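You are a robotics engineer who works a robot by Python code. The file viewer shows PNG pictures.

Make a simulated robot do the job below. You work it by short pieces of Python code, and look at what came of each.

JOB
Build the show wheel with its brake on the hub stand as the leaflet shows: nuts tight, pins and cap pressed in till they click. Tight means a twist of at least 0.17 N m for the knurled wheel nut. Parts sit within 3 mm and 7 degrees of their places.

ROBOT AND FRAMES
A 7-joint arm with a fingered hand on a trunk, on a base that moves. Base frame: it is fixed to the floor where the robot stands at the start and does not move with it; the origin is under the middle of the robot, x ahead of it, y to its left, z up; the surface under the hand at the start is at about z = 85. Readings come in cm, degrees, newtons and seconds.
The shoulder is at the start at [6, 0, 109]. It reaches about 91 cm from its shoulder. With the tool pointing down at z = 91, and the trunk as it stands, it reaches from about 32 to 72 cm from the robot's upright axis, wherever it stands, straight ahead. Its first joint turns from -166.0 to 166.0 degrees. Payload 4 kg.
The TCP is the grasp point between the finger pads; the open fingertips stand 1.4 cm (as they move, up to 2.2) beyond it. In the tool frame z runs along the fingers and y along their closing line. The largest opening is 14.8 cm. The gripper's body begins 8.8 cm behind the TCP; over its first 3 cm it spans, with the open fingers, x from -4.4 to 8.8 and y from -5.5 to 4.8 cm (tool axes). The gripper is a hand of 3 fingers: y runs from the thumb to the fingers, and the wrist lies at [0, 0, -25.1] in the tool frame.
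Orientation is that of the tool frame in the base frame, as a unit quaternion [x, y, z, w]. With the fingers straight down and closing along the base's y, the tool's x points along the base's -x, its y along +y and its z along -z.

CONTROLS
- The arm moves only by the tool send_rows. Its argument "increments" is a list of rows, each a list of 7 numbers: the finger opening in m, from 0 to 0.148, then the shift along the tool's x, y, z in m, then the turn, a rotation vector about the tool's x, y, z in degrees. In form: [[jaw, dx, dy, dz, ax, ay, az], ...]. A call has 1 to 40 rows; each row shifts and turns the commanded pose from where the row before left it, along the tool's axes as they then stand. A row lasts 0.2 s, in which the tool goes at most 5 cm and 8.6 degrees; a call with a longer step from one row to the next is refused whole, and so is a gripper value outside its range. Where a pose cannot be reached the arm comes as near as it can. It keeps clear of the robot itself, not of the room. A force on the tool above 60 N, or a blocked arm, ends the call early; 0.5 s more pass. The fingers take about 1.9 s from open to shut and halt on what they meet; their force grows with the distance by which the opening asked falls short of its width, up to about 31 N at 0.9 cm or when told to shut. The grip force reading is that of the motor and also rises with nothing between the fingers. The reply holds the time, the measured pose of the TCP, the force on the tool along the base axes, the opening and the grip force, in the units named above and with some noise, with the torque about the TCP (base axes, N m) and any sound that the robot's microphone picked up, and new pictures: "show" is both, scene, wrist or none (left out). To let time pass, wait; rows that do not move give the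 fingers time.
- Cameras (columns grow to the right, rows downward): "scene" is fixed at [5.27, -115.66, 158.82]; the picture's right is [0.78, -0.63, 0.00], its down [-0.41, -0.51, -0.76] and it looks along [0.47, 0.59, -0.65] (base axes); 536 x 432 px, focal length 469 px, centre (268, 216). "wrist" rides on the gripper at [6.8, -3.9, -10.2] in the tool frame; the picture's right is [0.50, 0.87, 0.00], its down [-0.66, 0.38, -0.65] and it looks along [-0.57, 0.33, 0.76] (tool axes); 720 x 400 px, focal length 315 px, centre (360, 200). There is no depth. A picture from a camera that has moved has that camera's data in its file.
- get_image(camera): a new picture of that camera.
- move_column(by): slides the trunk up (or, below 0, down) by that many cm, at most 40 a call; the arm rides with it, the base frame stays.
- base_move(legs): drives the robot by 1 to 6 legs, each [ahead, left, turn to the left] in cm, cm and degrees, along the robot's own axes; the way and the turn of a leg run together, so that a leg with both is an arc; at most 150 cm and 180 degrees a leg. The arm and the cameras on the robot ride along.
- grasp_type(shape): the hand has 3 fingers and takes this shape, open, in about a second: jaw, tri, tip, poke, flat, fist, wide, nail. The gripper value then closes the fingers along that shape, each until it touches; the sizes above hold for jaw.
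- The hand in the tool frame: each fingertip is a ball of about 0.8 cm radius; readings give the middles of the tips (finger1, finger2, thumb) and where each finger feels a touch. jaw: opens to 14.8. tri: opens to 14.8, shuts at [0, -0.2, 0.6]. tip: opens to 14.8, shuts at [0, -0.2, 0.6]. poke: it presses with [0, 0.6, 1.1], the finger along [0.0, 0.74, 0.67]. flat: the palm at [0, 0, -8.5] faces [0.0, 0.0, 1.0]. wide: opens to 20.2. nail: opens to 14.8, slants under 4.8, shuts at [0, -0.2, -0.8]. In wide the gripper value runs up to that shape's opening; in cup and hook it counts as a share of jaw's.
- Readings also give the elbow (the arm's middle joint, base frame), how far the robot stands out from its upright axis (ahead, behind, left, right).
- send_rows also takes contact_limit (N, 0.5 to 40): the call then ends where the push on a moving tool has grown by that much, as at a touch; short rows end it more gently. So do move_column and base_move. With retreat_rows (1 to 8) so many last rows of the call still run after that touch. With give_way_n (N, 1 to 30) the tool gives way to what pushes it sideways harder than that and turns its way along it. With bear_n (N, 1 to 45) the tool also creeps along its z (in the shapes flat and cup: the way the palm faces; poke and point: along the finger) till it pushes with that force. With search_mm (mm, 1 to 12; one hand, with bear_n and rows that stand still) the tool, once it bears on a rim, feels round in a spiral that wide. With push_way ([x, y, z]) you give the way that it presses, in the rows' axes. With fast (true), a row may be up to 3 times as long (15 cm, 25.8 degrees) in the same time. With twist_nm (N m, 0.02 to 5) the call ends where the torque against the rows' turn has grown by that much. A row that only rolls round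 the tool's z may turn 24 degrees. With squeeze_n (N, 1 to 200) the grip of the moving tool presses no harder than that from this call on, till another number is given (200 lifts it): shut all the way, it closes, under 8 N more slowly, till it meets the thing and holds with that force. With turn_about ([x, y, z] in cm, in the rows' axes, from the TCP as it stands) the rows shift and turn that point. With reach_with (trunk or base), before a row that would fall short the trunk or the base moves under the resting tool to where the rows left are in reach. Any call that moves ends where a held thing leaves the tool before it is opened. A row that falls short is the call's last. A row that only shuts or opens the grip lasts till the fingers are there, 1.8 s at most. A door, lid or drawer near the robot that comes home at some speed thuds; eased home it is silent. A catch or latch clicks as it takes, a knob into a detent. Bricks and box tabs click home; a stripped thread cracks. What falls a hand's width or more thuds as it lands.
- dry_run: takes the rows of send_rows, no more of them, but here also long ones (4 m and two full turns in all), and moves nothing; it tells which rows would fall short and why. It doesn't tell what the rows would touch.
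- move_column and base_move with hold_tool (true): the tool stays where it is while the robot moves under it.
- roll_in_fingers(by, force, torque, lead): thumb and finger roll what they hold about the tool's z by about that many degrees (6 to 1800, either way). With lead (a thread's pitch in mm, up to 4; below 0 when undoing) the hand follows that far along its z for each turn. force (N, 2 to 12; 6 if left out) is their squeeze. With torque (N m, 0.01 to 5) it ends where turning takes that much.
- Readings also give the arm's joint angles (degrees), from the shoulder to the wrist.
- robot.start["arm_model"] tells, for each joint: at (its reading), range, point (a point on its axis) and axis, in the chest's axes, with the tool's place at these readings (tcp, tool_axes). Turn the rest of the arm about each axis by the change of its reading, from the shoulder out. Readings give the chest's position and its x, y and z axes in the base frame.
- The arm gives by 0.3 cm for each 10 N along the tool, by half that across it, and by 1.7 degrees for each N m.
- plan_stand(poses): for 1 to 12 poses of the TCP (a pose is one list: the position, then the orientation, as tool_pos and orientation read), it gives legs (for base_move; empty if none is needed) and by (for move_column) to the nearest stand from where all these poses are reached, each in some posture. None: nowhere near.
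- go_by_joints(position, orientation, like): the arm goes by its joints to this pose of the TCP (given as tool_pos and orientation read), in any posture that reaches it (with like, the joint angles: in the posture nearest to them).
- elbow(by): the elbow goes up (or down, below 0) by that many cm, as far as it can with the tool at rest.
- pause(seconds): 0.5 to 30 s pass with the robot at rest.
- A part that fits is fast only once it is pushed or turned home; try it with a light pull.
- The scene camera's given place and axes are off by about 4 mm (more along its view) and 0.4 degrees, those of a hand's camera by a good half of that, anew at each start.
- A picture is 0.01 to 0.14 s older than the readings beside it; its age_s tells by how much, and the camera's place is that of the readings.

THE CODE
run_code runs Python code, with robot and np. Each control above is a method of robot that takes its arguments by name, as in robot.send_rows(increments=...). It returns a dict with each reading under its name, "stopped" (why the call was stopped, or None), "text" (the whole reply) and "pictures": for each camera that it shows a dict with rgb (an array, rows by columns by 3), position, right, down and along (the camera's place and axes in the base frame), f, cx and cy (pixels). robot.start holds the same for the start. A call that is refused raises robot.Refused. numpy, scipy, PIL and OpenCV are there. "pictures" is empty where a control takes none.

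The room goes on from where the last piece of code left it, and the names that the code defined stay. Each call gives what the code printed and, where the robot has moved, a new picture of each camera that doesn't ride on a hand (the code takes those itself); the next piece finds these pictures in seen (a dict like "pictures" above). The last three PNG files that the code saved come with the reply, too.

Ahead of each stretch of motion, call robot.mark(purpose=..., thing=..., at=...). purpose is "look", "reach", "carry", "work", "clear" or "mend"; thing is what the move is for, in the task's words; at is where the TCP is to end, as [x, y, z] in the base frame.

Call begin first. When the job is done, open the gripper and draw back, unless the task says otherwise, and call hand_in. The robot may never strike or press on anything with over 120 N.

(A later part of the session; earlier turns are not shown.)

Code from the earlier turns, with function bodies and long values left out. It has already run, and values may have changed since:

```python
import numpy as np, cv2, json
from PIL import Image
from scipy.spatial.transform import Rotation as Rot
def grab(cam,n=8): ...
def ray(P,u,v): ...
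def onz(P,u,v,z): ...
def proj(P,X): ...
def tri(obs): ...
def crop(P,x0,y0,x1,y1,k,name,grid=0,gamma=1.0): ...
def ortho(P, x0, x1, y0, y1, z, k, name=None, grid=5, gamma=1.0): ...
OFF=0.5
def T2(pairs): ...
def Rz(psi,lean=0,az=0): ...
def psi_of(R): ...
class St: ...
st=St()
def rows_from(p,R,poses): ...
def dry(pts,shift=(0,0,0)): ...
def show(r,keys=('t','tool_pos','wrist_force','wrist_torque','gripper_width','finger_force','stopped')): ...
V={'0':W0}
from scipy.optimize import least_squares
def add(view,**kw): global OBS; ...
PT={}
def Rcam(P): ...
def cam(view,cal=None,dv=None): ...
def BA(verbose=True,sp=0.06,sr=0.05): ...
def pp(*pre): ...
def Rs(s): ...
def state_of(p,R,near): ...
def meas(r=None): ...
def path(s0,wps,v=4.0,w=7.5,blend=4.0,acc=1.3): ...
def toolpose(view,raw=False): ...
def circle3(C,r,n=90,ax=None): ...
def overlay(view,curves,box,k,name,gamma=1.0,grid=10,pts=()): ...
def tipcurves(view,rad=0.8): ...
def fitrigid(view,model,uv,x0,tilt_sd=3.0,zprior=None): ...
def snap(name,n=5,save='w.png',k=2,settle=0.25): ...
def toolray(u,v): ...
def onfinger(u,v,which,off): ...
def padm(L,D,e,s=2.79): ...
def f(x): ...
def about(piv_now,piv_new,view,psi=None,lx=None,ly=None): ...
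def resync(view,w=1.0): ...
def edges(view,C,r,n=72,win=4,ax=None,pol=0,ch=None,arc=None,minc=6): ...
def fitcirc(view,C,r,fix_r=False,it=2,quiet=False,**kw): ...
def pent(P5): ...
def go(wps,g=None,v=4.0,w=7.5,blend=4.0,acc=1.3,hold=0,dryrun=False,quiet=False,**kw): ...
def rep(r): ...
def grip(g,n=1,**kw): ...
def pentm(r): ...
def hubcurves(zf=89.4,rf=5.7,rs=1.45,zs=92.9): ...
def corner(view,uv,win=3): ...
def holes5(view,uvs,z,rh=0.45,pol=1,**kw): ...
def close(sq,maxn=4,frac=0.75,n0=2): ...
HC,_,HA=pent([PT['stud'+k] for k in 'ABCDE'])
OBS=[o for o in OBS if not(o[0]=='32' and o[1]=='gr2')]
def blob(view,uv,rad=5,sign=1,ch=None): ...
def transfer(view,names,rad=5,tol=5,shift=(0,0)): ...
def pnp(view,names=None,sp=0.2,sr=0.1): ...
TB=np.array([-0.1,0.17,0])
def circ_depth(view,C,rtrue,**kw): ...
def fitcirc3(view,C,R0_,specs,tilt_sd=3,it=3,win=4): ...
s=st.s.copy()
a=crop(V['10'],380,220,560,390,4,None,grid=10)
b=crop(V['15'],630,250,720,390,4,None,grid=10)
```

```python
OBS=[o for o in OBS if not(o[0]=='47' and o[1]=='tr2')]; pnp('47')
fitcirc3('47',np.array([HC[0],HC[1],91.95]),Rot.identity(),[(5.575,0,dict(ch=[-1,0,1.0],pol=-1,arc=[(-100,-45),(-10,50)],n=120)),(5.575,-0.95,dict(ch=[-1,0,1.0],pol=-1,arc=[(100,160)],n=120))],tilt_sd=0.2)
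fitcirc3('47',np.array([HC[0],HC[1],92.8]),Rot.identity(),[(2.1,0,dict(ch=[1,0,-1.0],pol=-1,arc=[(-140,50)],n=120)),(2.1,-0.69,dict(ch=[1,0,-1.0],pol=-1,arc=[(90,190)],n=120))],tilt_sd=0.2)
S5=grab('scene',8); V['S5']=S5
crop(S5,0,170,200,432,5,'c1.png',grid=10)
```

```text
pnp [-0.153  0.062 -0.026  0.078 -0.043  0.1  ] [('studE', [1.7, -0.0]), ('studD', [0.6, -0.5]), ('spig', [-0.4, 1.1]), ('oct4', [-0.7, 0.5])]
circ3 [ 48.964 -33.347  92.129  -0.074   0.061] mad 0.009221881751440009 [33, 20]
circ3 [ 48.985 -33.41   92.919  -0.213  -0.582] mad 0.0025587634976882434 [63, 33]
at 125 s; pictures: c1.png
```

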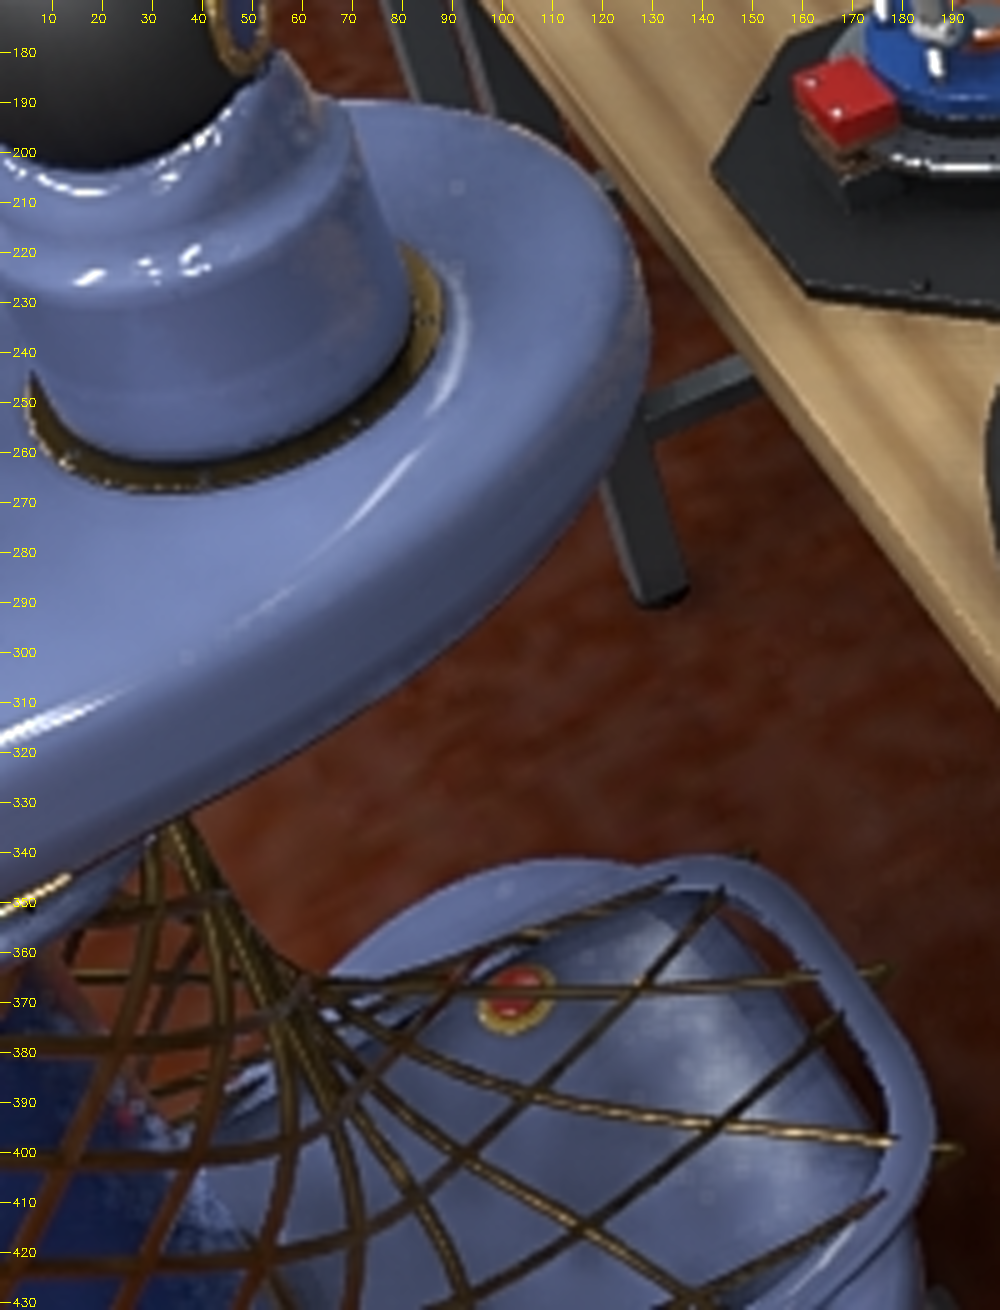

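```python
sil=[('S',(0.09,0.03,0),[(0,141),(20,143.5),(35,152),(44,165),(47,178),(44,190),(35,204),(20,218),(0,231)]),
 ('S5',(7.15,-33.68,0.4),[(70,189.4),(90,191),(105,195.5),(118,205),(126,220),(129.5,238),(127,252),(120,264.5),(110,277),(100,288),(80,304.5),(60,318),(40,330.3),(20,341.5)]),
 ('0',(0.09,0.03,0),[(538,0),(538,20),(542,40),(548,55),(625,97),(645,97),(680,90),(720,76)])]
def sd(X,x):
    cx,a,b,n,z0,z1,r0,r1=x; dx=np.maximum(X[:,0]-cx,0); y=np.abs(X[:,1])
    q=((dx/a)**n+(y/b)**n+1e-12)**(1/n); g=np.hypot((dx/a)**(n-1)/a,(y/b)**(n-1)/b)*q**(1-n); d=(q-1)/np.maximum(g,1e-6)
    zm=(z0+z1)/2; rr=np.where(X[:,2]>zm,r1,r0); w=np.abs(X[:,2]-zm)-(z1-z0)/2
    A=np.stack([d+rr,w+rr],1); return np.linalg.norm(np.maximum(A,0),axis=1)+np.minimum(A.max(1),0)-rr
def f(x):
    res=[]
    for v,b,pts in sil:
        P=cam(v)
        for u,w in pts:
            X=np.array([onz(P,u+.5,w+.5,z) for z in np.linspace(76,98,221)])-b; res.append(sd(X,x).min()/0.15)
    return np.r_[res,(x[5]-92.6)/0.5,(x[6]-1.5)/1.5,(x[7]-2.5)/1.5]
for z0 in (82,88):
    s=least_squares(f,[0,23,15,2.3,z0,92.6,1.5,2.5],diff_step=1e-3); print(s.x,np.abs(s.fun).mean()*.15,np.sqrt(np.diag(np.linalg.pinv(s.jac.T@s.jac))))
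```

```text
[ 1.935 20.239 16.112  1.891 86.586 93.662 -0.595 -2.542] 0.36955147439655195 [0.224 0.216 0.089 0.032 0.074 0.088 1.5   1.5  ]
[-6.086 28.331 16.69   2.255 82.658 93.465  6.757 -0.774] 0.35683831435504904 [0.247 0.215 0.234 0.044 0.243 0.087 0.362 1.5  ]
at 125 s; pictures: none, as the robot has not moved
```

```python
def drive(legs,**kw):
    c0=np.array(st.last['chest position']); h0=np.degrees(np.arctan2(st.last['chest axes'][1][0],st.last['chest axes'][0][0]))
    r=robot.base_move(legs=legs,**kw); st.last=r
    P=robot.get_image(camera='wrist')['pictures']['wrist']; p,R=toolpose(P); m=state_of(p,R,st.s[3]); m2=meas(r)
    st.s[:4]=(m[:4]+m2[:4])/2; rep(r); print(r['robot x, y, heading'],r['stands out']); return r
go([[49.14,-33.55,95.5],[49.5,-33.0,98.5,-50,0,0]],blend=1.5,v=3,quiet=True)
robot.mark(purpose='reach',thing='wheel rim',at=[75.3,8.3,91.0])
r=robot.grasp_type(shape='tip'); st.last=r; st.g=14.8; print(r['fingertips'])
drive([[1.3,25.5,0]])
r=go([[68,4,100,-30],[75.2,8.3,95.5,-26.5]],g=12.5,blend=6); snap('48'); print(r['fingertips'])
```

```text
[[6.87, 4.03, 0.66], [-6.99, 3.98, 0.56], [-0.02, -8.16, 0.62]]
t 129.3 cmd [ 50.8   -7.15  98.37 -49.92   0.     0.  ] err [-0.01  0.12  0.02  0.02 -0.21  0.1 ] F [-0.3, 0.0, -0.8] T [-0.01, 0.01, 0.03] w 14.76 gf 0.1 q [-60.9, 22.9, -69.8, 120.9, 27.0, 54.1, -64.2] chest [8.62, -7.96, 109.37]
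[8.69, -8.53, -0.1] [51.0, 33.0, 32.3, 32.0]
t 131.8 cmd [ 75.2   8.3  95.5 -26.5   0.    0. ] err [-0.07  0.05 -0.05 -0.1  -0.11  0.03] F [1.0, 0.1, 0.3] T [0.01, 0.01, 0.01] w 12.32 gf 0.1 q [-30.7, 63.5, -44.5, 44.9, 39.3, 82.4, -62.8] chest [8.6, -8.13, 109.39]
[[6.16, 3.44, 0.57], [-6.08, 3.52, 0.64], [-0.06, -7.08, 0.61]]
at 132 s; pictures: scene, w.png
```

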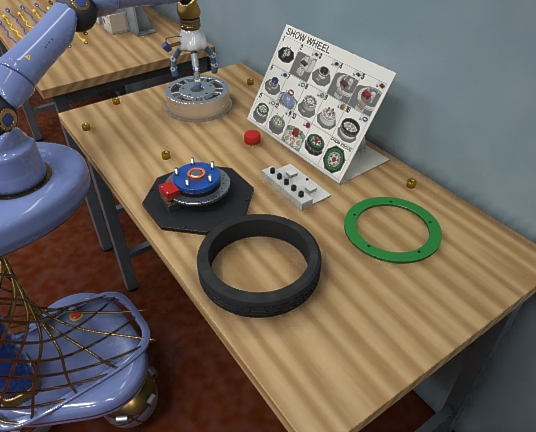

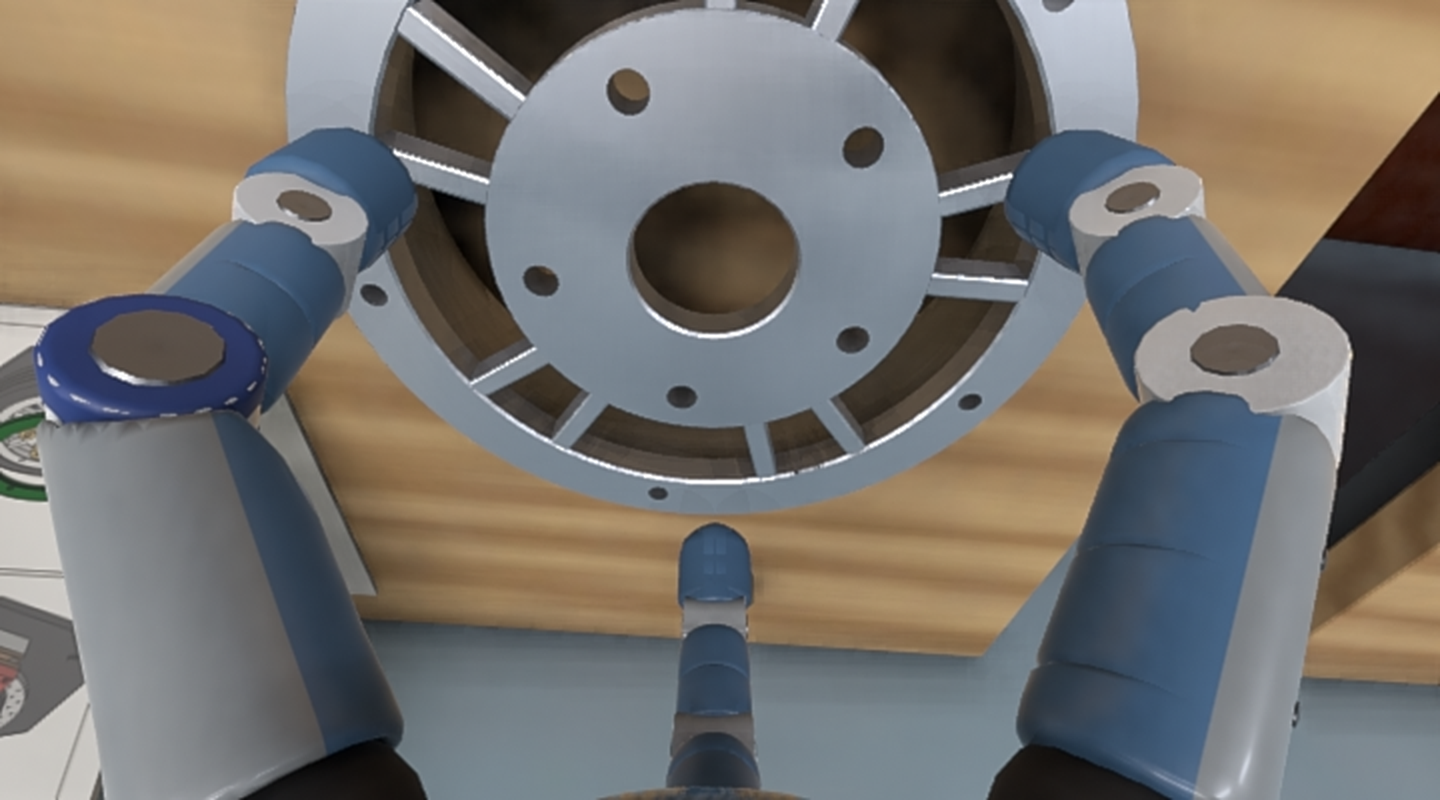

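```python
uv=holes5('48',[(340.8,198.5),(426,170),(431.5,73.5),(314,46),(270.5,140.5)],91.05)
wc,wR=fitrigid('48',pentm(4.6),uv,[75.3,8.3,91.05,-8],tilt_sd=0.2)
wa=np.degrees(np.arctan2(*wR.apply([1,0,0])[1::-1]))
fitcirc('48',wc,5.8,arc=[(-100,100)],pol=-1); fitcirc('48',wc,10.1,arc=[(-40,50)]); fitcirc('48',wc,2.2,pol=1,arc=[(100,260)]); fitcirc('48',wc,8.3,pol=1,arc=[(-25,10),(45,80)])
for u,v in [(328.8,246.5),(485,201),(186.8,147.3)]:
    C,r_=fitcirc('48',onz(cam('48'),u,v,wc[2]),0.33,pol=1,win=3,it=3); print(np.linalg.norm((C-wc)[:2]),np.degrees(np.arctan2(*(C-wc)[1::-1])))
k=45; im=np.ascontiguousarray(ortho(cam('48'),wc[0]-11,wc[0]+11,wc[1]-11,wc[1]+11,wc[2],k,None,grid=0))
psi=wa+36-54+0
print(wa,psi)
for az in (psi-90,psi+150,psi+30):
    for rr in (6.95,):
        c=(int((11-rr*np.sin(np.radians(az)))*k),int((11-rr*np.cos(np.radians(az)))*k)); cv2.circle(im,c,int(.8*k),(0,255,0),1); cv2.circle(im,c,int(.97*k),(255,0,0),1)
Image.fromarray(im).save('o.png'); print(toolpose('48')[0])
```

```text
fit [75.163  8.225 90.964 -9.158 -0.005 -0.032] res px [-0.  -0.1  0.  -0.   0.1  0.  -0.1  0.  -0.  -0. ] sd [0.017 0.009 0.033 0.125 0.18  0.18 ]
circ [75.165  8.222 90.964] r 5.779 n 37 mad 0.005
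circ [75.226  8.228 90.964] r 10.125 n 17 mad 0.007
circ [75.139  8.249 90.964] r 2.229 n 32 mad 0.008
circ [75.112  8.214 90.964] r 8.342 n 14 mad 0.005
circ [84.272  6.757 90.964] r 0.333 n 72 mad 0.004
9.227056572900464 -9.15989576948633
circ [79.367 16.409 90.964] r 0.336 n 72 mad 0.005
9.20096706509714 62.80834118350945
circ [76.58  -0.866 90.964] r 0.342 n 72 mad 0.003
9.201405406582248 -81.13968405795934
-9.157547347447242 -27.15754734744724
[74.984  8.18  95.401]
at 132 s; pictures: o.png
```

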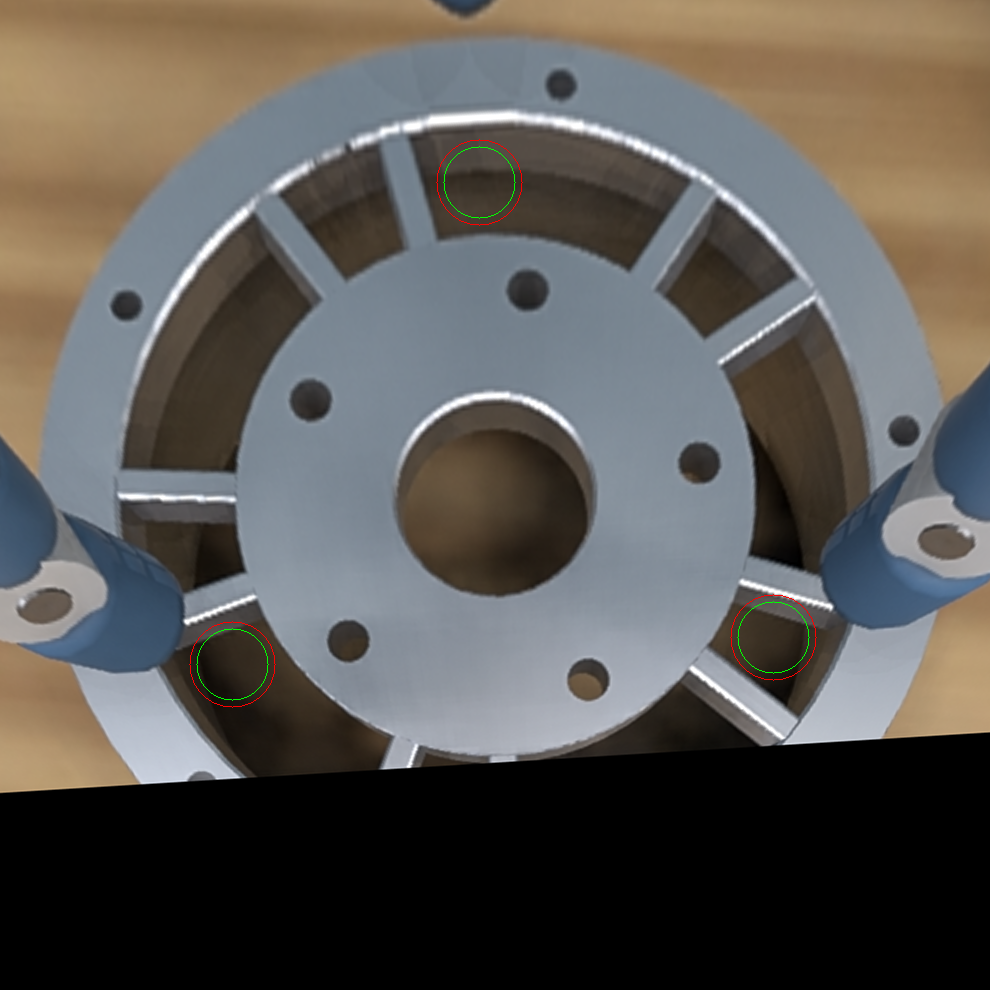

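```python
p,R=toolpose('48'); t=st.s[:3]+(wc-R.apply(TB)+[0,0,-0.35]-p); ps=st.s[3]+(-27.16-psi_of(R)); print(t,ps)
r=go([[t[0],t[1],t[2]+2.4,ps]],v=1.5,acc=0.8,quiet=True); snap('49',save=None)
uv=holes5('49',[tuple(proj(cam('49'),wc+wR.apply(m))-OFF) for m in pentm(4.6)],wc[2])
wc2,wR2=fitrigid('49',pentm(4.6),uv,[*wc,-9],tilt_sd=0.2); p,R=toolpose('49'); d=wc2-R.apply(TB)-p; print(d)
t2=st.s[:3]+d+[0,0,-0.35]
r=go([[t2[0],t2[1],t2[2]+1.9],t2],v=0.6,acc=0.4,blend=0.2,contact_limit=4); snap('50'); print(r['fingertips'])
```

```text
[75.213  8.238 90.713] -27.03191190960153
fit [75.386  8.204 91.077 -9.156 -0.014 -0.011] res px [ 0.   0.   0.  -0.   0.   0.  -0.   0.  -0.  -0.1] sd [0.015 0.008 0.025 0.115 0.17  0.168]
[ 0.023 -0.093 -1.917]
t 134.2 cmd [ 75.24   8.14  90.85 -27.03   0.     0.  ] err [-0.08 -0.11 -0.21 -0.04 -0.17  0.28] F [0.6, -0.3, 0.0] T [0.0, 0.01, 0.0] w 12.33 gf 0.1 q [-31.3, 65.7, -42.8, 49.4, 39.7, 76.2, -63.9] chest [8.62, -8.13, 109.39]
[[6.16, 3.44, 0.57], [-6.08, 3.52, 0.64], [-0.06, -7.08, 0.61]]
at 134 s; pictures: scene, w.png
```

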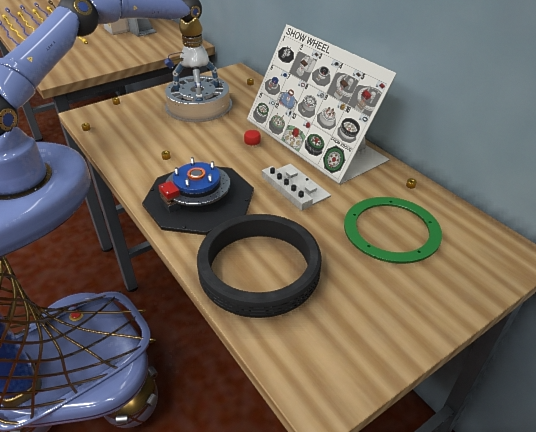

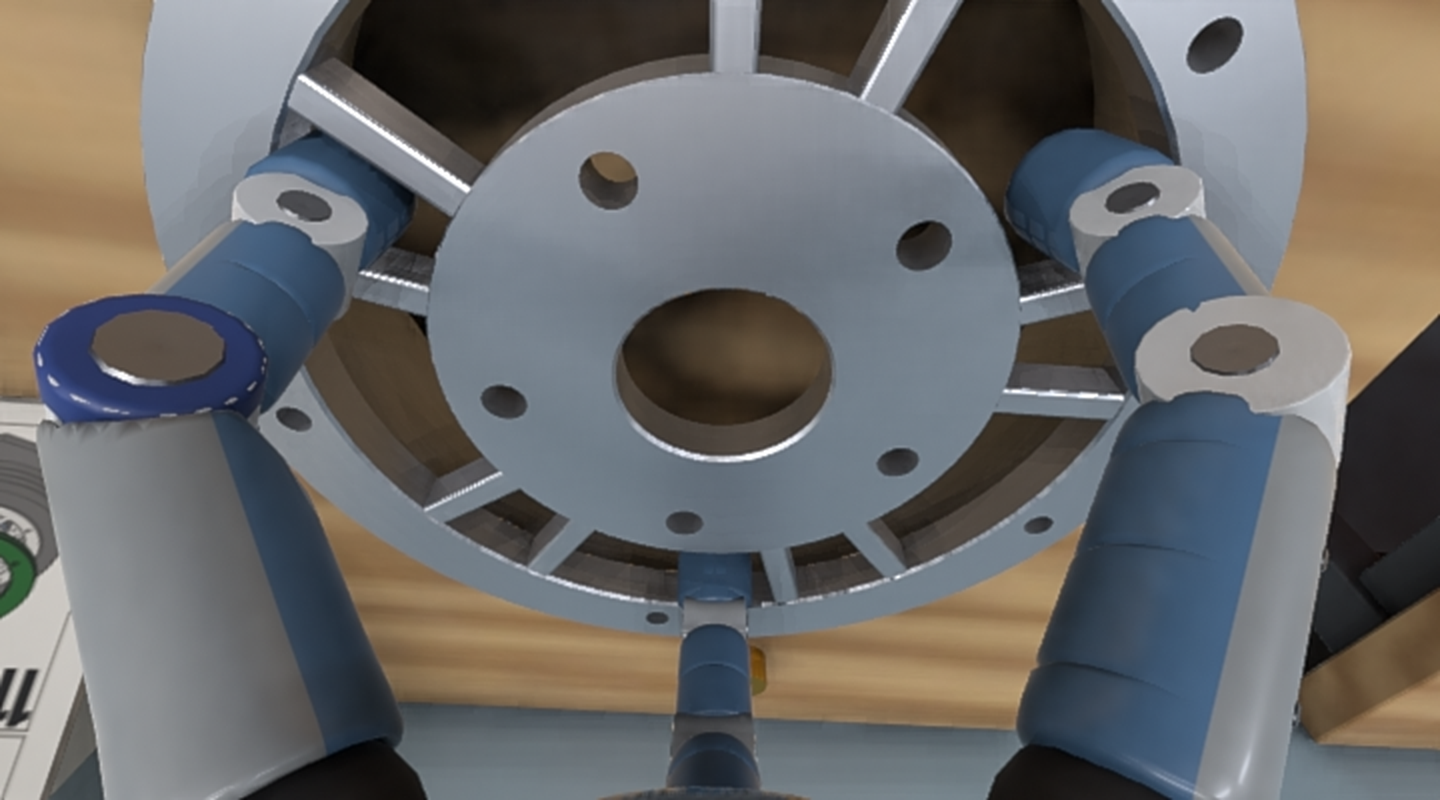

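```python
r=close(31)
if r['finger_force']>22:
    robot.mark(purpose='carry',thing='wheel rim',at=[49.1,-33.3,93.0])
    s=st.s.copy(); r=go([[s[0]-0.3,s[1]-0.3,s[2]+3.5]],v=1.2,acc=0.5,hold=2); print(r['fingertips'])
snap('51')
```

```text
t 135.7 cmd [ 75.24   8.14  90.85 -27.03   0.     0.  ] err [-0.06 -0.1  -0.18 -0.04 -0.11  0.03] F [0.06, 0.28, 0.09] T [0.01, -0.01, 0.08] w 10.9 gf 31.3 q [-31.3, 65.7, -42.8, 49.3, 39.7, 76.3, -63.9] chest [8.63, -8.13, 109.39]
    {'touch': [[5.12, 3.03, 0.54], [-4.97, 2.89, 0.69], [-0.03, -5.61, 0.65]]}
   tips [[5.46, 3.17, 0.62], [-5.36, 3.06, 0.58], [0.01, -6.1, 0.67]] r [6.31 6.17 6.1 ]
t 137.8 cmd [ 74.94   7.84  94.35 -27.03   0.     0.  ] err [-0.1  -0.01 -0.03 -0.04 -0.11  0.03] F [-0.2, 0.11, -11.6] T [0.0, -0.02, 0.01] w 10.64 gf 31.0 q [-32.2, 63.0, -45.8, 48.8, 40.5, 80.4, -64.1] chest [8.74, -8.1, 109.24]
    {'touch': [[5.07, 2.94, 0.59], [-5.01, 2.96, 0.6], [-0.02, -5.72, 0.37]]}
[[5.46, 3.17, 0.62], [-5.36, 3.06, 0.58], [0.01, -6.1, 0.67]]
at 138 s; pictures: scene, w.png
```

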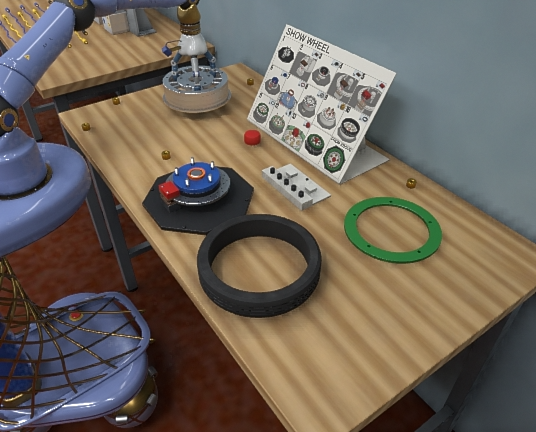

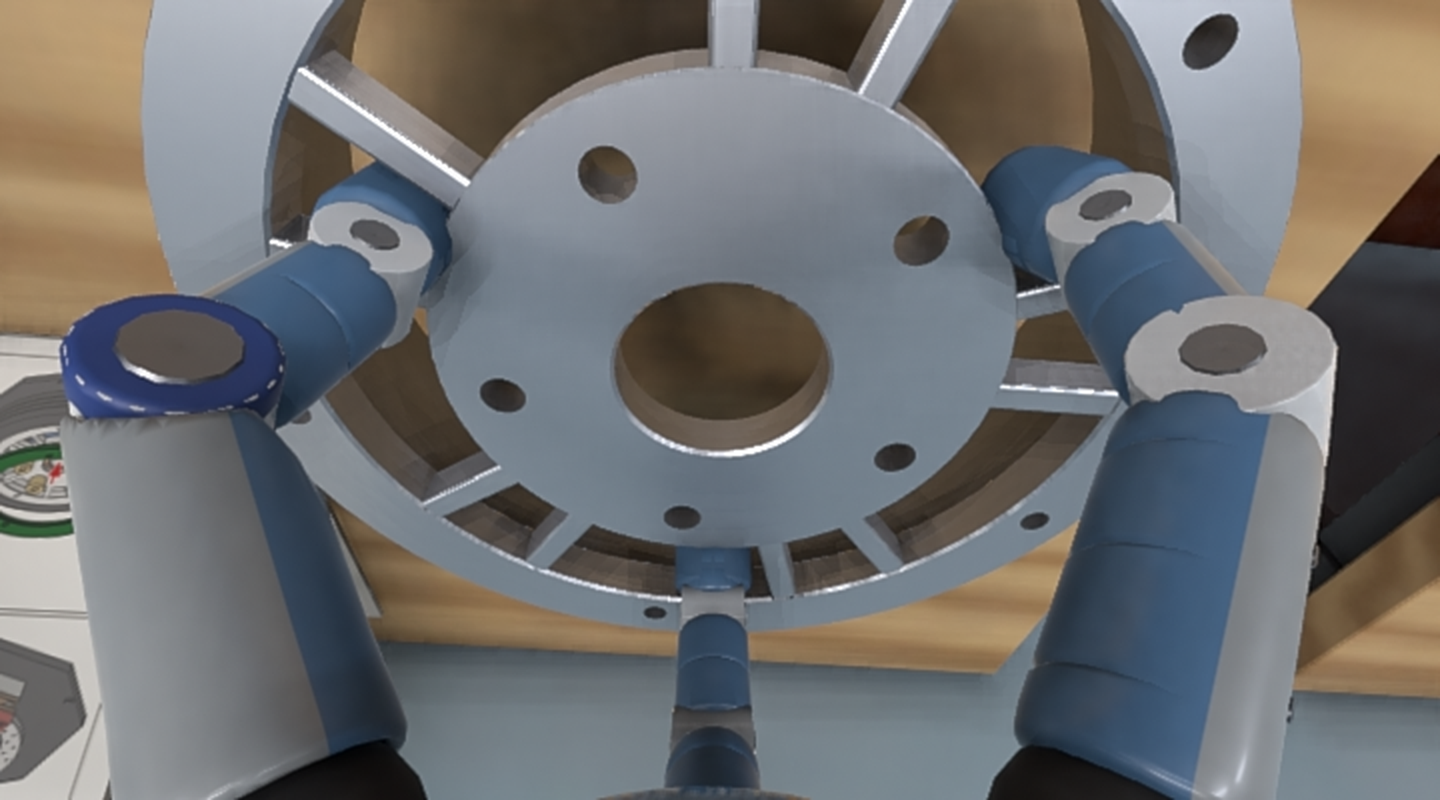

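```python
p,R=toolpose('51')
uv=holes5('51',[(341,258.7),(447.5,228.7),(460.5,120.5),(304,87.5),(251.5,197.7)],p[2]+0.2,rh=0.46)
wc,wR=fitrigid('51',pentm(4.6),uv,[*p,-9],tilt_sd=2); inh=R.inv().apply(wc-p); dpsi=np.degrees(np.arctan2(*wR.apply([1,0,0])[1::-1]))-psi_of(R); print(inh,dpsi)
psi=HA-dpsi; t=HC-Rz(psi).apply(inh)+(st.s[:3]-p)*0.7; print(t,psi)
r=go([[72,3.5,101.5,-26],[t[0]+1.5,t[1]+2.5,102,psi],[t[0],t[1],101,psi],[t[0],t[1],98.3]],v=3.2,acc=0.7,blend=[6,2,0.6]); snap('52')
```

```text
fit [74.938  8.031 94.487 -9.348 -0.002  0.112] res px [ 0.  0. -0. -0. -0.  0. -0. -0.  0.  0.] sd [0.014 0.007 0.021 0.117 0.247 0.238]
[-0.022  0.282 -0.229] 17.7413784739363
[ 49.029 -33.557  94.179] -21.23443467119582
t 142.5 cmd [ 49.03 -33.56  98.3  -21.23   0.     0.  ] err [-0.07  0.06 -0.08 -0.08 -0.16  0.38] F [-0.4, 0.2, -12.0] T [-0.04, 0.01, -0.01] w 10.64 gf 30.5 q [-7.2, 30.1, -56.2, 107.0, 29.2, 59.2, -130.2] chest [8.69, -8.16, 109.26]
    {'touch': [[5.19, 2.99, 0.57], [-4.97, 2.96, 0.64], [-0.01, -5.59, 0.31]]}
at 142 s; pictures: scene, w.png
```

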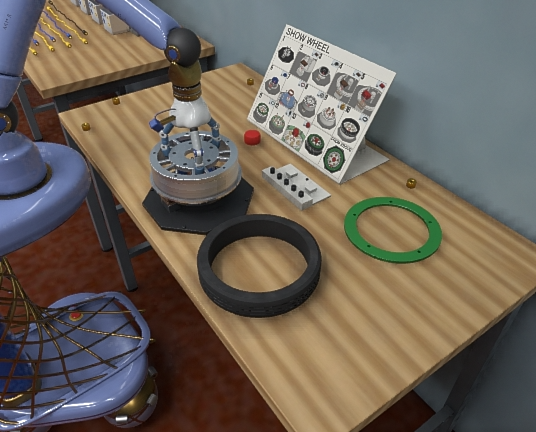

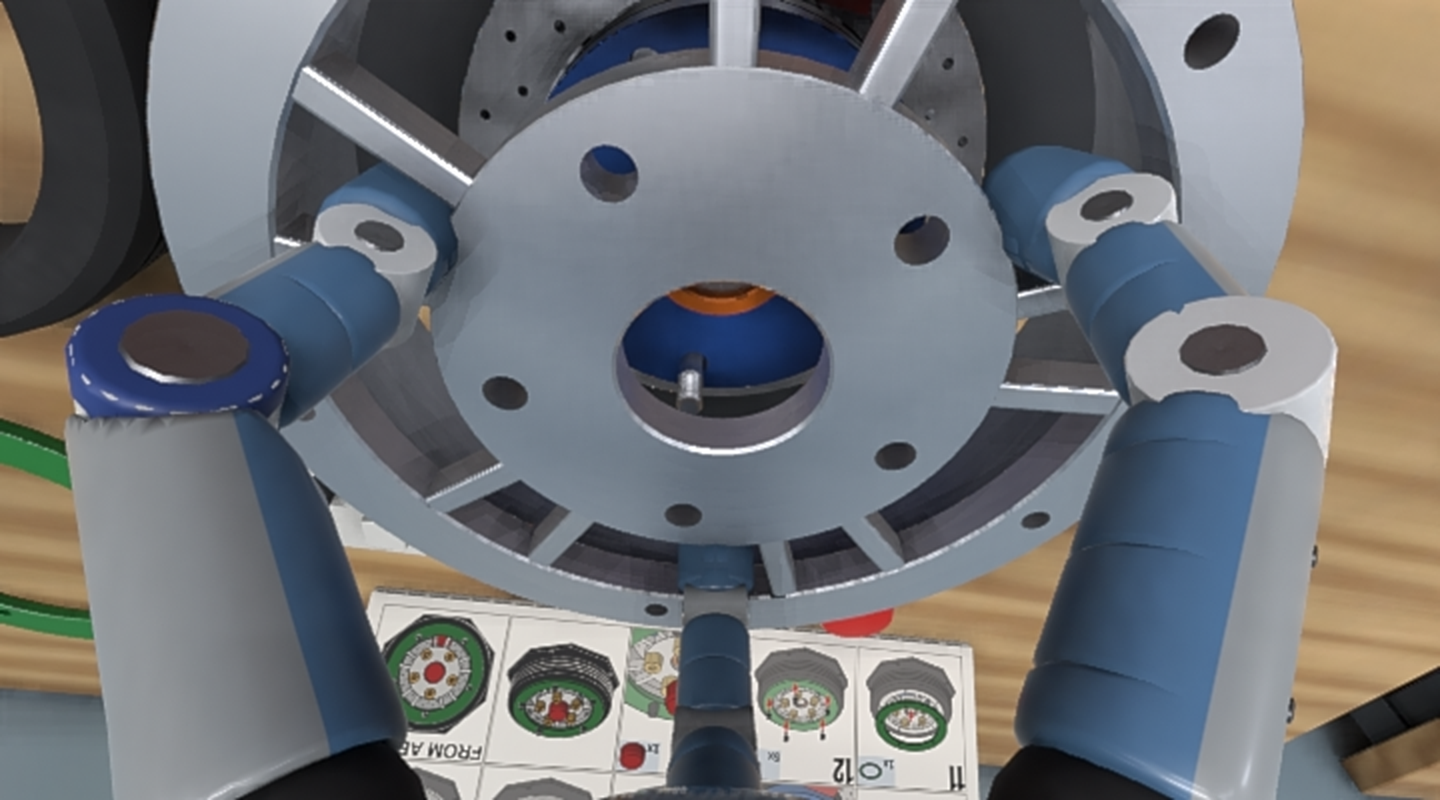

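```python
dn=[k for k in PT if k.startswith('dd')]
add('37',**transfer('37',['dd2','dd3','dd5','dd12','dd13','dd14'],tol=3)); print()
add('45',**transfer('45',['dd10','dd11','dd12','dd13','dd14','dd15','dd16','dd17','dd0','dd2'],tol=3)); print()
BA(sp=0.15,sr=0.08,verbose=False); pp('dd','stud','spig'); HC,_,HA=pent([PT['stud'+k] for k in 'ABCDE']); print(HC,HA)
o=transfer('52',['dd0','dd1','dd2','dd3','dd4','dd5','dd12','dd13','dd14','dd15'],rad=4,tol=5); print(); print(proj(cam('52'),PT['studD'])-OFF)
overlay('52',[circle3([*HC[:2],92.85],2.1),np.array([[*PT['studD'][:2],92],PT['studD']])],(220,0,510,230),5,'c1.png',pts=[PT[k] for k in dn])
```

```text
dd2 [196.5  78.8] [ 1.2 -1.3]; dd3 [223.7  66.3] [ 1.2 -0.2]; dd12 [483.9  66.9] [0.3 0.4]; dd13 [511.   79.1] [1.8 0.1]; 
dd10 [413.4   6.3] [-0.6 -1. ]; dd12 [453.9  26.7] [-0.7 -1.3]; dd13 [485.5  26.3] [-1. -1.]; dd14 [483.8  59.3] [-0.6 -1.6]; dd15 [510.9  69.5] [-0.5 -0.6]; dd17 [519.1 115. ] [-0.1 -0.2]; dd0 [258.7  80.4] [-1.1  0.1]; dd2 [257.3 118.8] [-0.6  0.4]; 
dd0 [ 43.64 -38.1   89.82] | dd1 [ 43.69 -36.71  89.75] | dd10 [ 44.07 -29.29  89.84] | dd11 [ 44.31 -27.89  89.75] | dd12 [ 45.57 -27.98  89.86] | dd13 [ 46.09 -26.8   89.95] | dd14 [ 47.36 -27.19  89.9 ] | dd15 [ 48.29 -26.23  89.87] | dd16 [ 49.41 -27.18  89.75] | dd17 [ 50.53 -26.34  89.84] | dd18 [ 51.34 -27.51  89.75] | dd19 [ 52.72 -27.06  89.75] | dd2 [ 45.4  -39.56  89.69] | dd3 [ 45.01 -38.31  89.62] | dd4 [ 47.54 -40.3   89.75] | dd5 [ 46.71 -39.3   89.72] | dd6 [ 48.71 -39.66  89.75] | dd7 [ 49.79 -40.44  89.75] | dd8 [ 50.62 -39.27  89.75] | dd9 [ 51.97 -39.87  89.75] | spig [ 48.99 -33.39  92.85] | studA [ 45.13 -35.86  94.34] | studB [ 45.46 -30.5   94.37] | studC [ 50.73 -29.13  94.28] | studD [ 53.58 -33.68  94.32] | studE [ 50.15 -37.85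  94.31] | 
[ 49.009 -33.406  94.325] -3.6182568462577995
dd2 [254.6  15.1] [0.2 2.5]; dd3 [279.2  10.6] [0.4 2.5]; dd4 [243.3  56. ] [-1.1  0.8]; dd5 [260.9  43. ] [0.1 2. ]; dd12 [465.8  55.1] [-2.6  3.1]; dd13 [482.5  68.4] [-1.5  2. ]; 
[344.89 202.53]
at 142 s; pictures: c1.png
```

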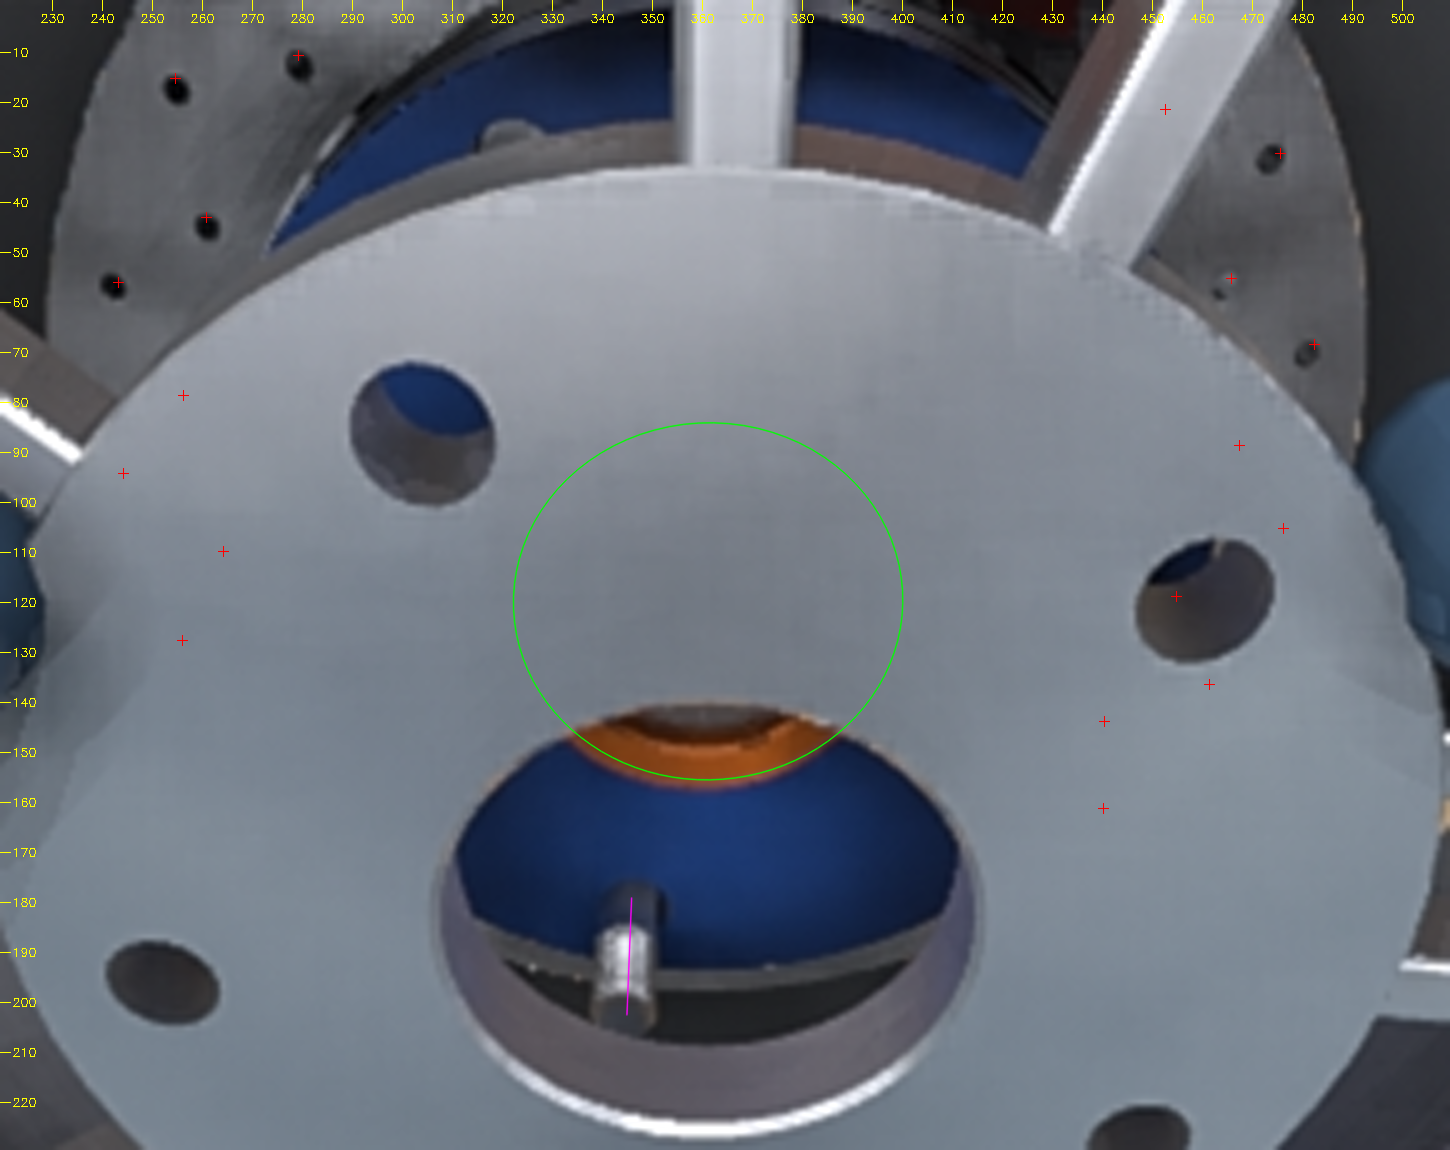

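```python
for k in('dd12','dd4'): o.pop(k)
add('52',**o); add('52',studD=(344.3,203.2)); pnp('52')
p,R=toolpose('52')
uv=holes5('52',[(341.7,257.5),(447.7,227.7),(461,120),(304.5,86.7),(252.5,196.5)],p[2]+0.2,rh=0.46)
wc,wR=fitrigid('52',pentm(4.6),uv,[*p,-3.5],tilt_sd=2); wa=np.degrees(np.arctan2(*wR.apply([1,0,0])[1::-1])); rv=wR.apply([0,0,1]); print(HC,HA,rv)
piv=wc+wR.apply([0,0,-1.2])
a=about(piv,[HC[0],HC[1],piv[2]-0.3],'52',psi=st.s[3]+HA-wa,lx=np.degrees(rv[0]),ly=np.degrees(rv[1])); print(a,piv)
b=a.copy(); b[2]-=piv[2]-0.3-93.5
r=go([a,b],v=0.5,acc=0.3,blend=0.1,contact_limit=6); snap('53')
```

```text
pnp [-0.129  0.011  0.076 -0.012  0.005  0.03 ] []
fit [ 48.977 -33.453  98.444  -3.442   0.702   0.239] res px [-0. -0.  0.  0. -0. -0.  0. -0. -0.  0.] sd [0.014 0.008 0.021 0.118 0.249 0.237]
[ 49.009 -33.406  94.325] -3.6182568462577995 [ 0.004 -0.012  1.   ]
[ 49.06  -33.512  98.002 -21.412   0.239  -0.702] [ 48.972 -33.439  97.244]
t 144.8 cmd [ 49.06 -33.51  94.56 -21.41   0.24  -0.7 ] err [-0.06 -0.04 -0.11  0.1  -0.01  0.08] F [0.5, 0.1, -12.3] T [-0.02, 0.07, -0.01] w 10.64 gf 31.0 q [-5.2, 32.6, -52.6, 110.5, 32.2, 52.4, -132.2] chest [8.69, -8.18, 109.26]
    {'touch': [[5.08, 3.07, 0.6], [-5.05, 3.09, 0.6], [0.01, -5.62, 0.57]]}
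at 145 s; pictures: scene, w.png
```

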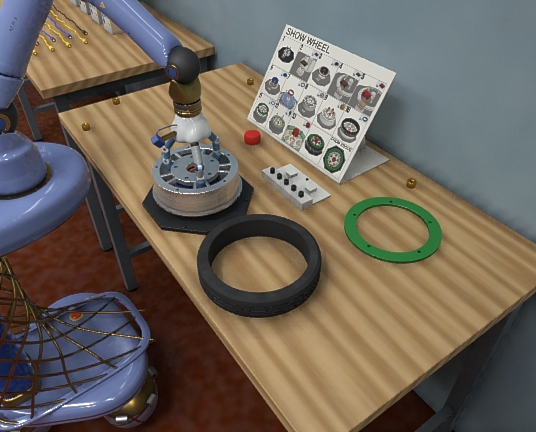

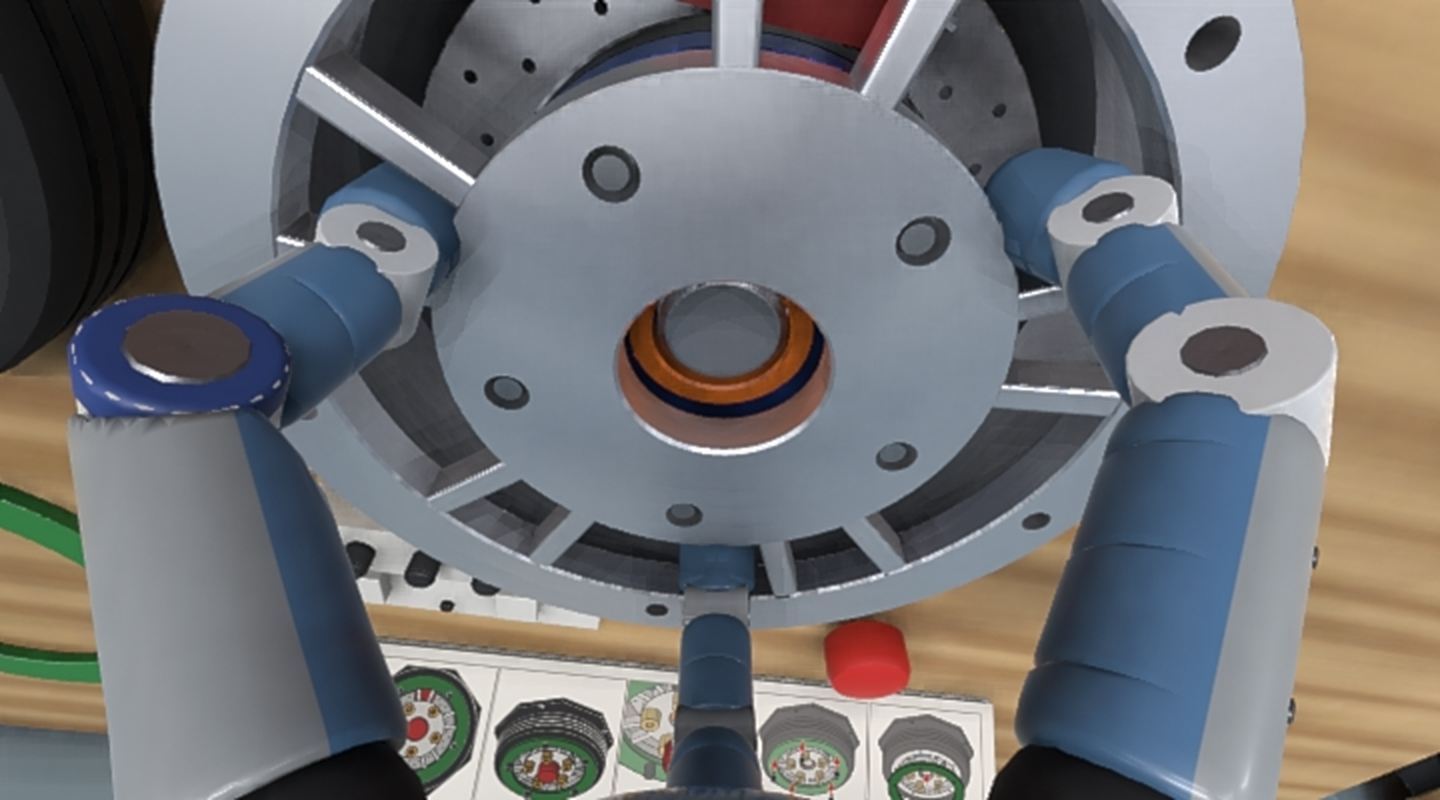

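```python
s=st.s.copy(); r=go([[s[0],s[1],92.7]],v=0.35,acc=0.35,contact_limit=13); snap('54')
```

```text
t 146.7 cmd [ 49.06 -33.51  93.32 -21.41   0.24  -0.7 ] err [ 0.05 -0.05  0.1   0.1  -0.23  0.12] F [1.4, 1.1, -3.5] T [0.0, 0.03, 0.1] w 10.12 gf 30.9 q [-4.0, 33.6, -51.1, 110.5, 33.0, 51.3, -132.7] chest [8.66, -8.14, 109.26]
   STOP stopped in row 6: the force on the tool changed by as much as was asked; the commanded pose now lies on the row's line, as far along as the tool got
    {'touch': [[5.17, 3.13, 0.61], [-4.9, 2.83, 0.58], [-0.01, -5.68, 0.58]]}
at 147 s; pictures: scene, w.png
```

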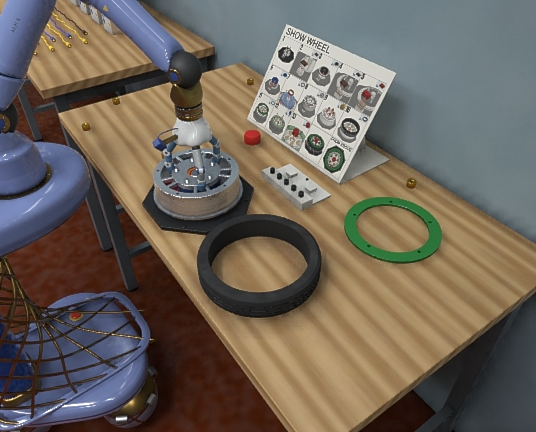

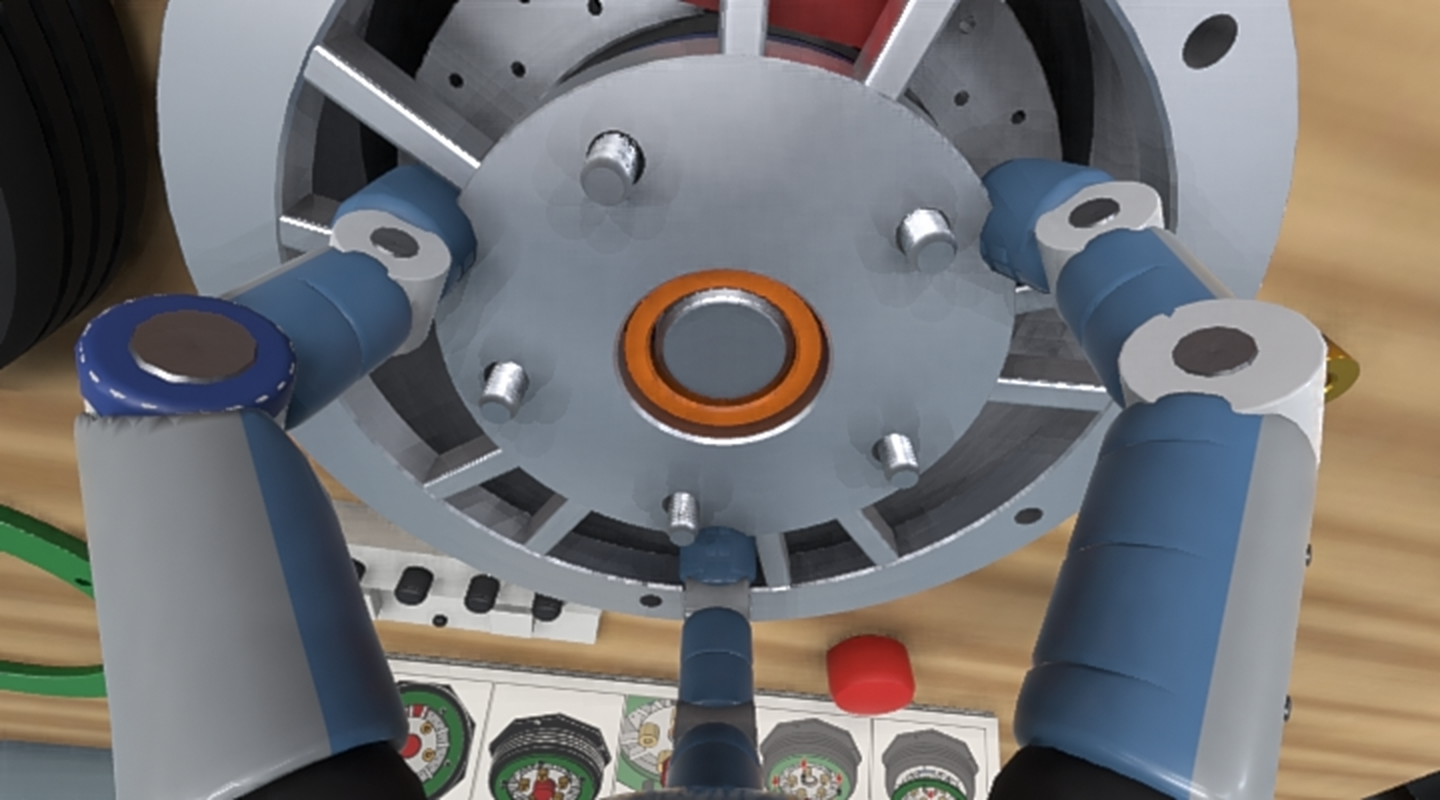

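```python
add('54',studA=(302.5,91),studB=(467,126),studC=(451.2,237.8),studD=(340.5,266.6),studE=(247.3,202.5),spig=(362,173.5),tdot=(219.8,310.2))
add('54',**transfer('54',['dd2','dd3','dd4','dd5','dd12','dd13'],rad=5,tol=4)); print(); pnp('54')
fitcirc3('54',np.array([HC[0],HC[1],93.2]),Rot.identity(),[(5.78,0,dict(pol=-1,arc=[(-75,-45),(-25,0),(15,25),(45,80)],n=160)),(10.12,0,dict(arc=[(-25,-2),(16,50),(120,140),(215,250)],n=160))],tilt_sd=2)
robot.mark(purpose='clear',thing='wheel rim',at=[49.1,-33.5,98])
grip(12.4)
N1=tri([(cam('10'),210.2,178.8),(cam('32'),668.5,108.5),(cam('0'),362.5,174.3)]); print(N1)
robot.mark(purpose='reach',thing='wheel nut 1',at=[float(N1[0][0]),float(N1[0][1]),87.0])
s=st.s; r=go([[s[0],s[1],98.5,-22,0,0],[N1[0][0],N1[0][1]-2,98,-33],[N1[0][0],N1[0][1],91,-33]],g=[12.4,3.6,3.6],blend=[2,4]); snap('55')
```

```text
dd4 [219.1  85.9] [-0.8  3.5]; 
pnp [-0.001  0.159 -0.013 -0.151  0.226 -0.065] [('studE', [0.7, 1.1]), ('dd4', [-1.8, -2.3])]
circ3 [ 48.976 -33.445  93.427   0.01   -0.15 ] mad 0.008480994410325238 [35, 36]
t 148.9 cmd [ 49.06 -33.51  93.32 -21.41   0.24  -0.7 ] err [ 0.08 -0.05  0.06  0.1  -0.01  0.08] F [0.05, 0.09, -0.12] T [0.05, 0.01, 0.01] w 12.63 gf 0.0 q [-3.9, 33.6, -50.9, 110.5, 33.0, 51.2, -132.6] chest [8.53, -8.1, 109.28]
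   tips [[6.08, 3.42, 0.63], [-6.13, 3.5, 0.56], [-0.01, -7.09, 0.56]] r [6.98 7.06 7.09]
(array([ 51.648, -12.028,  86.52 ]), [[-0.4, -0.6], [-0.4, 0.9], [0.1, -0.0]])
t 151.4 cmd [ 51.65 -12.03  91.   -33.     0.     0.  ] err [-0.02 -0.05 -0.06  0.12 -0.26  0.32] F [1.2, 0.3, 0.4] T [0.0, -0.03, -0.02] w 3.49 gf 0.1 q [-37.5, 29.6, -51.9, 122.9, 34.8, 43.6, -94.5] chest [8.55, -8.07, 109.32]
at 151 s; pictures: scene, w.png
```

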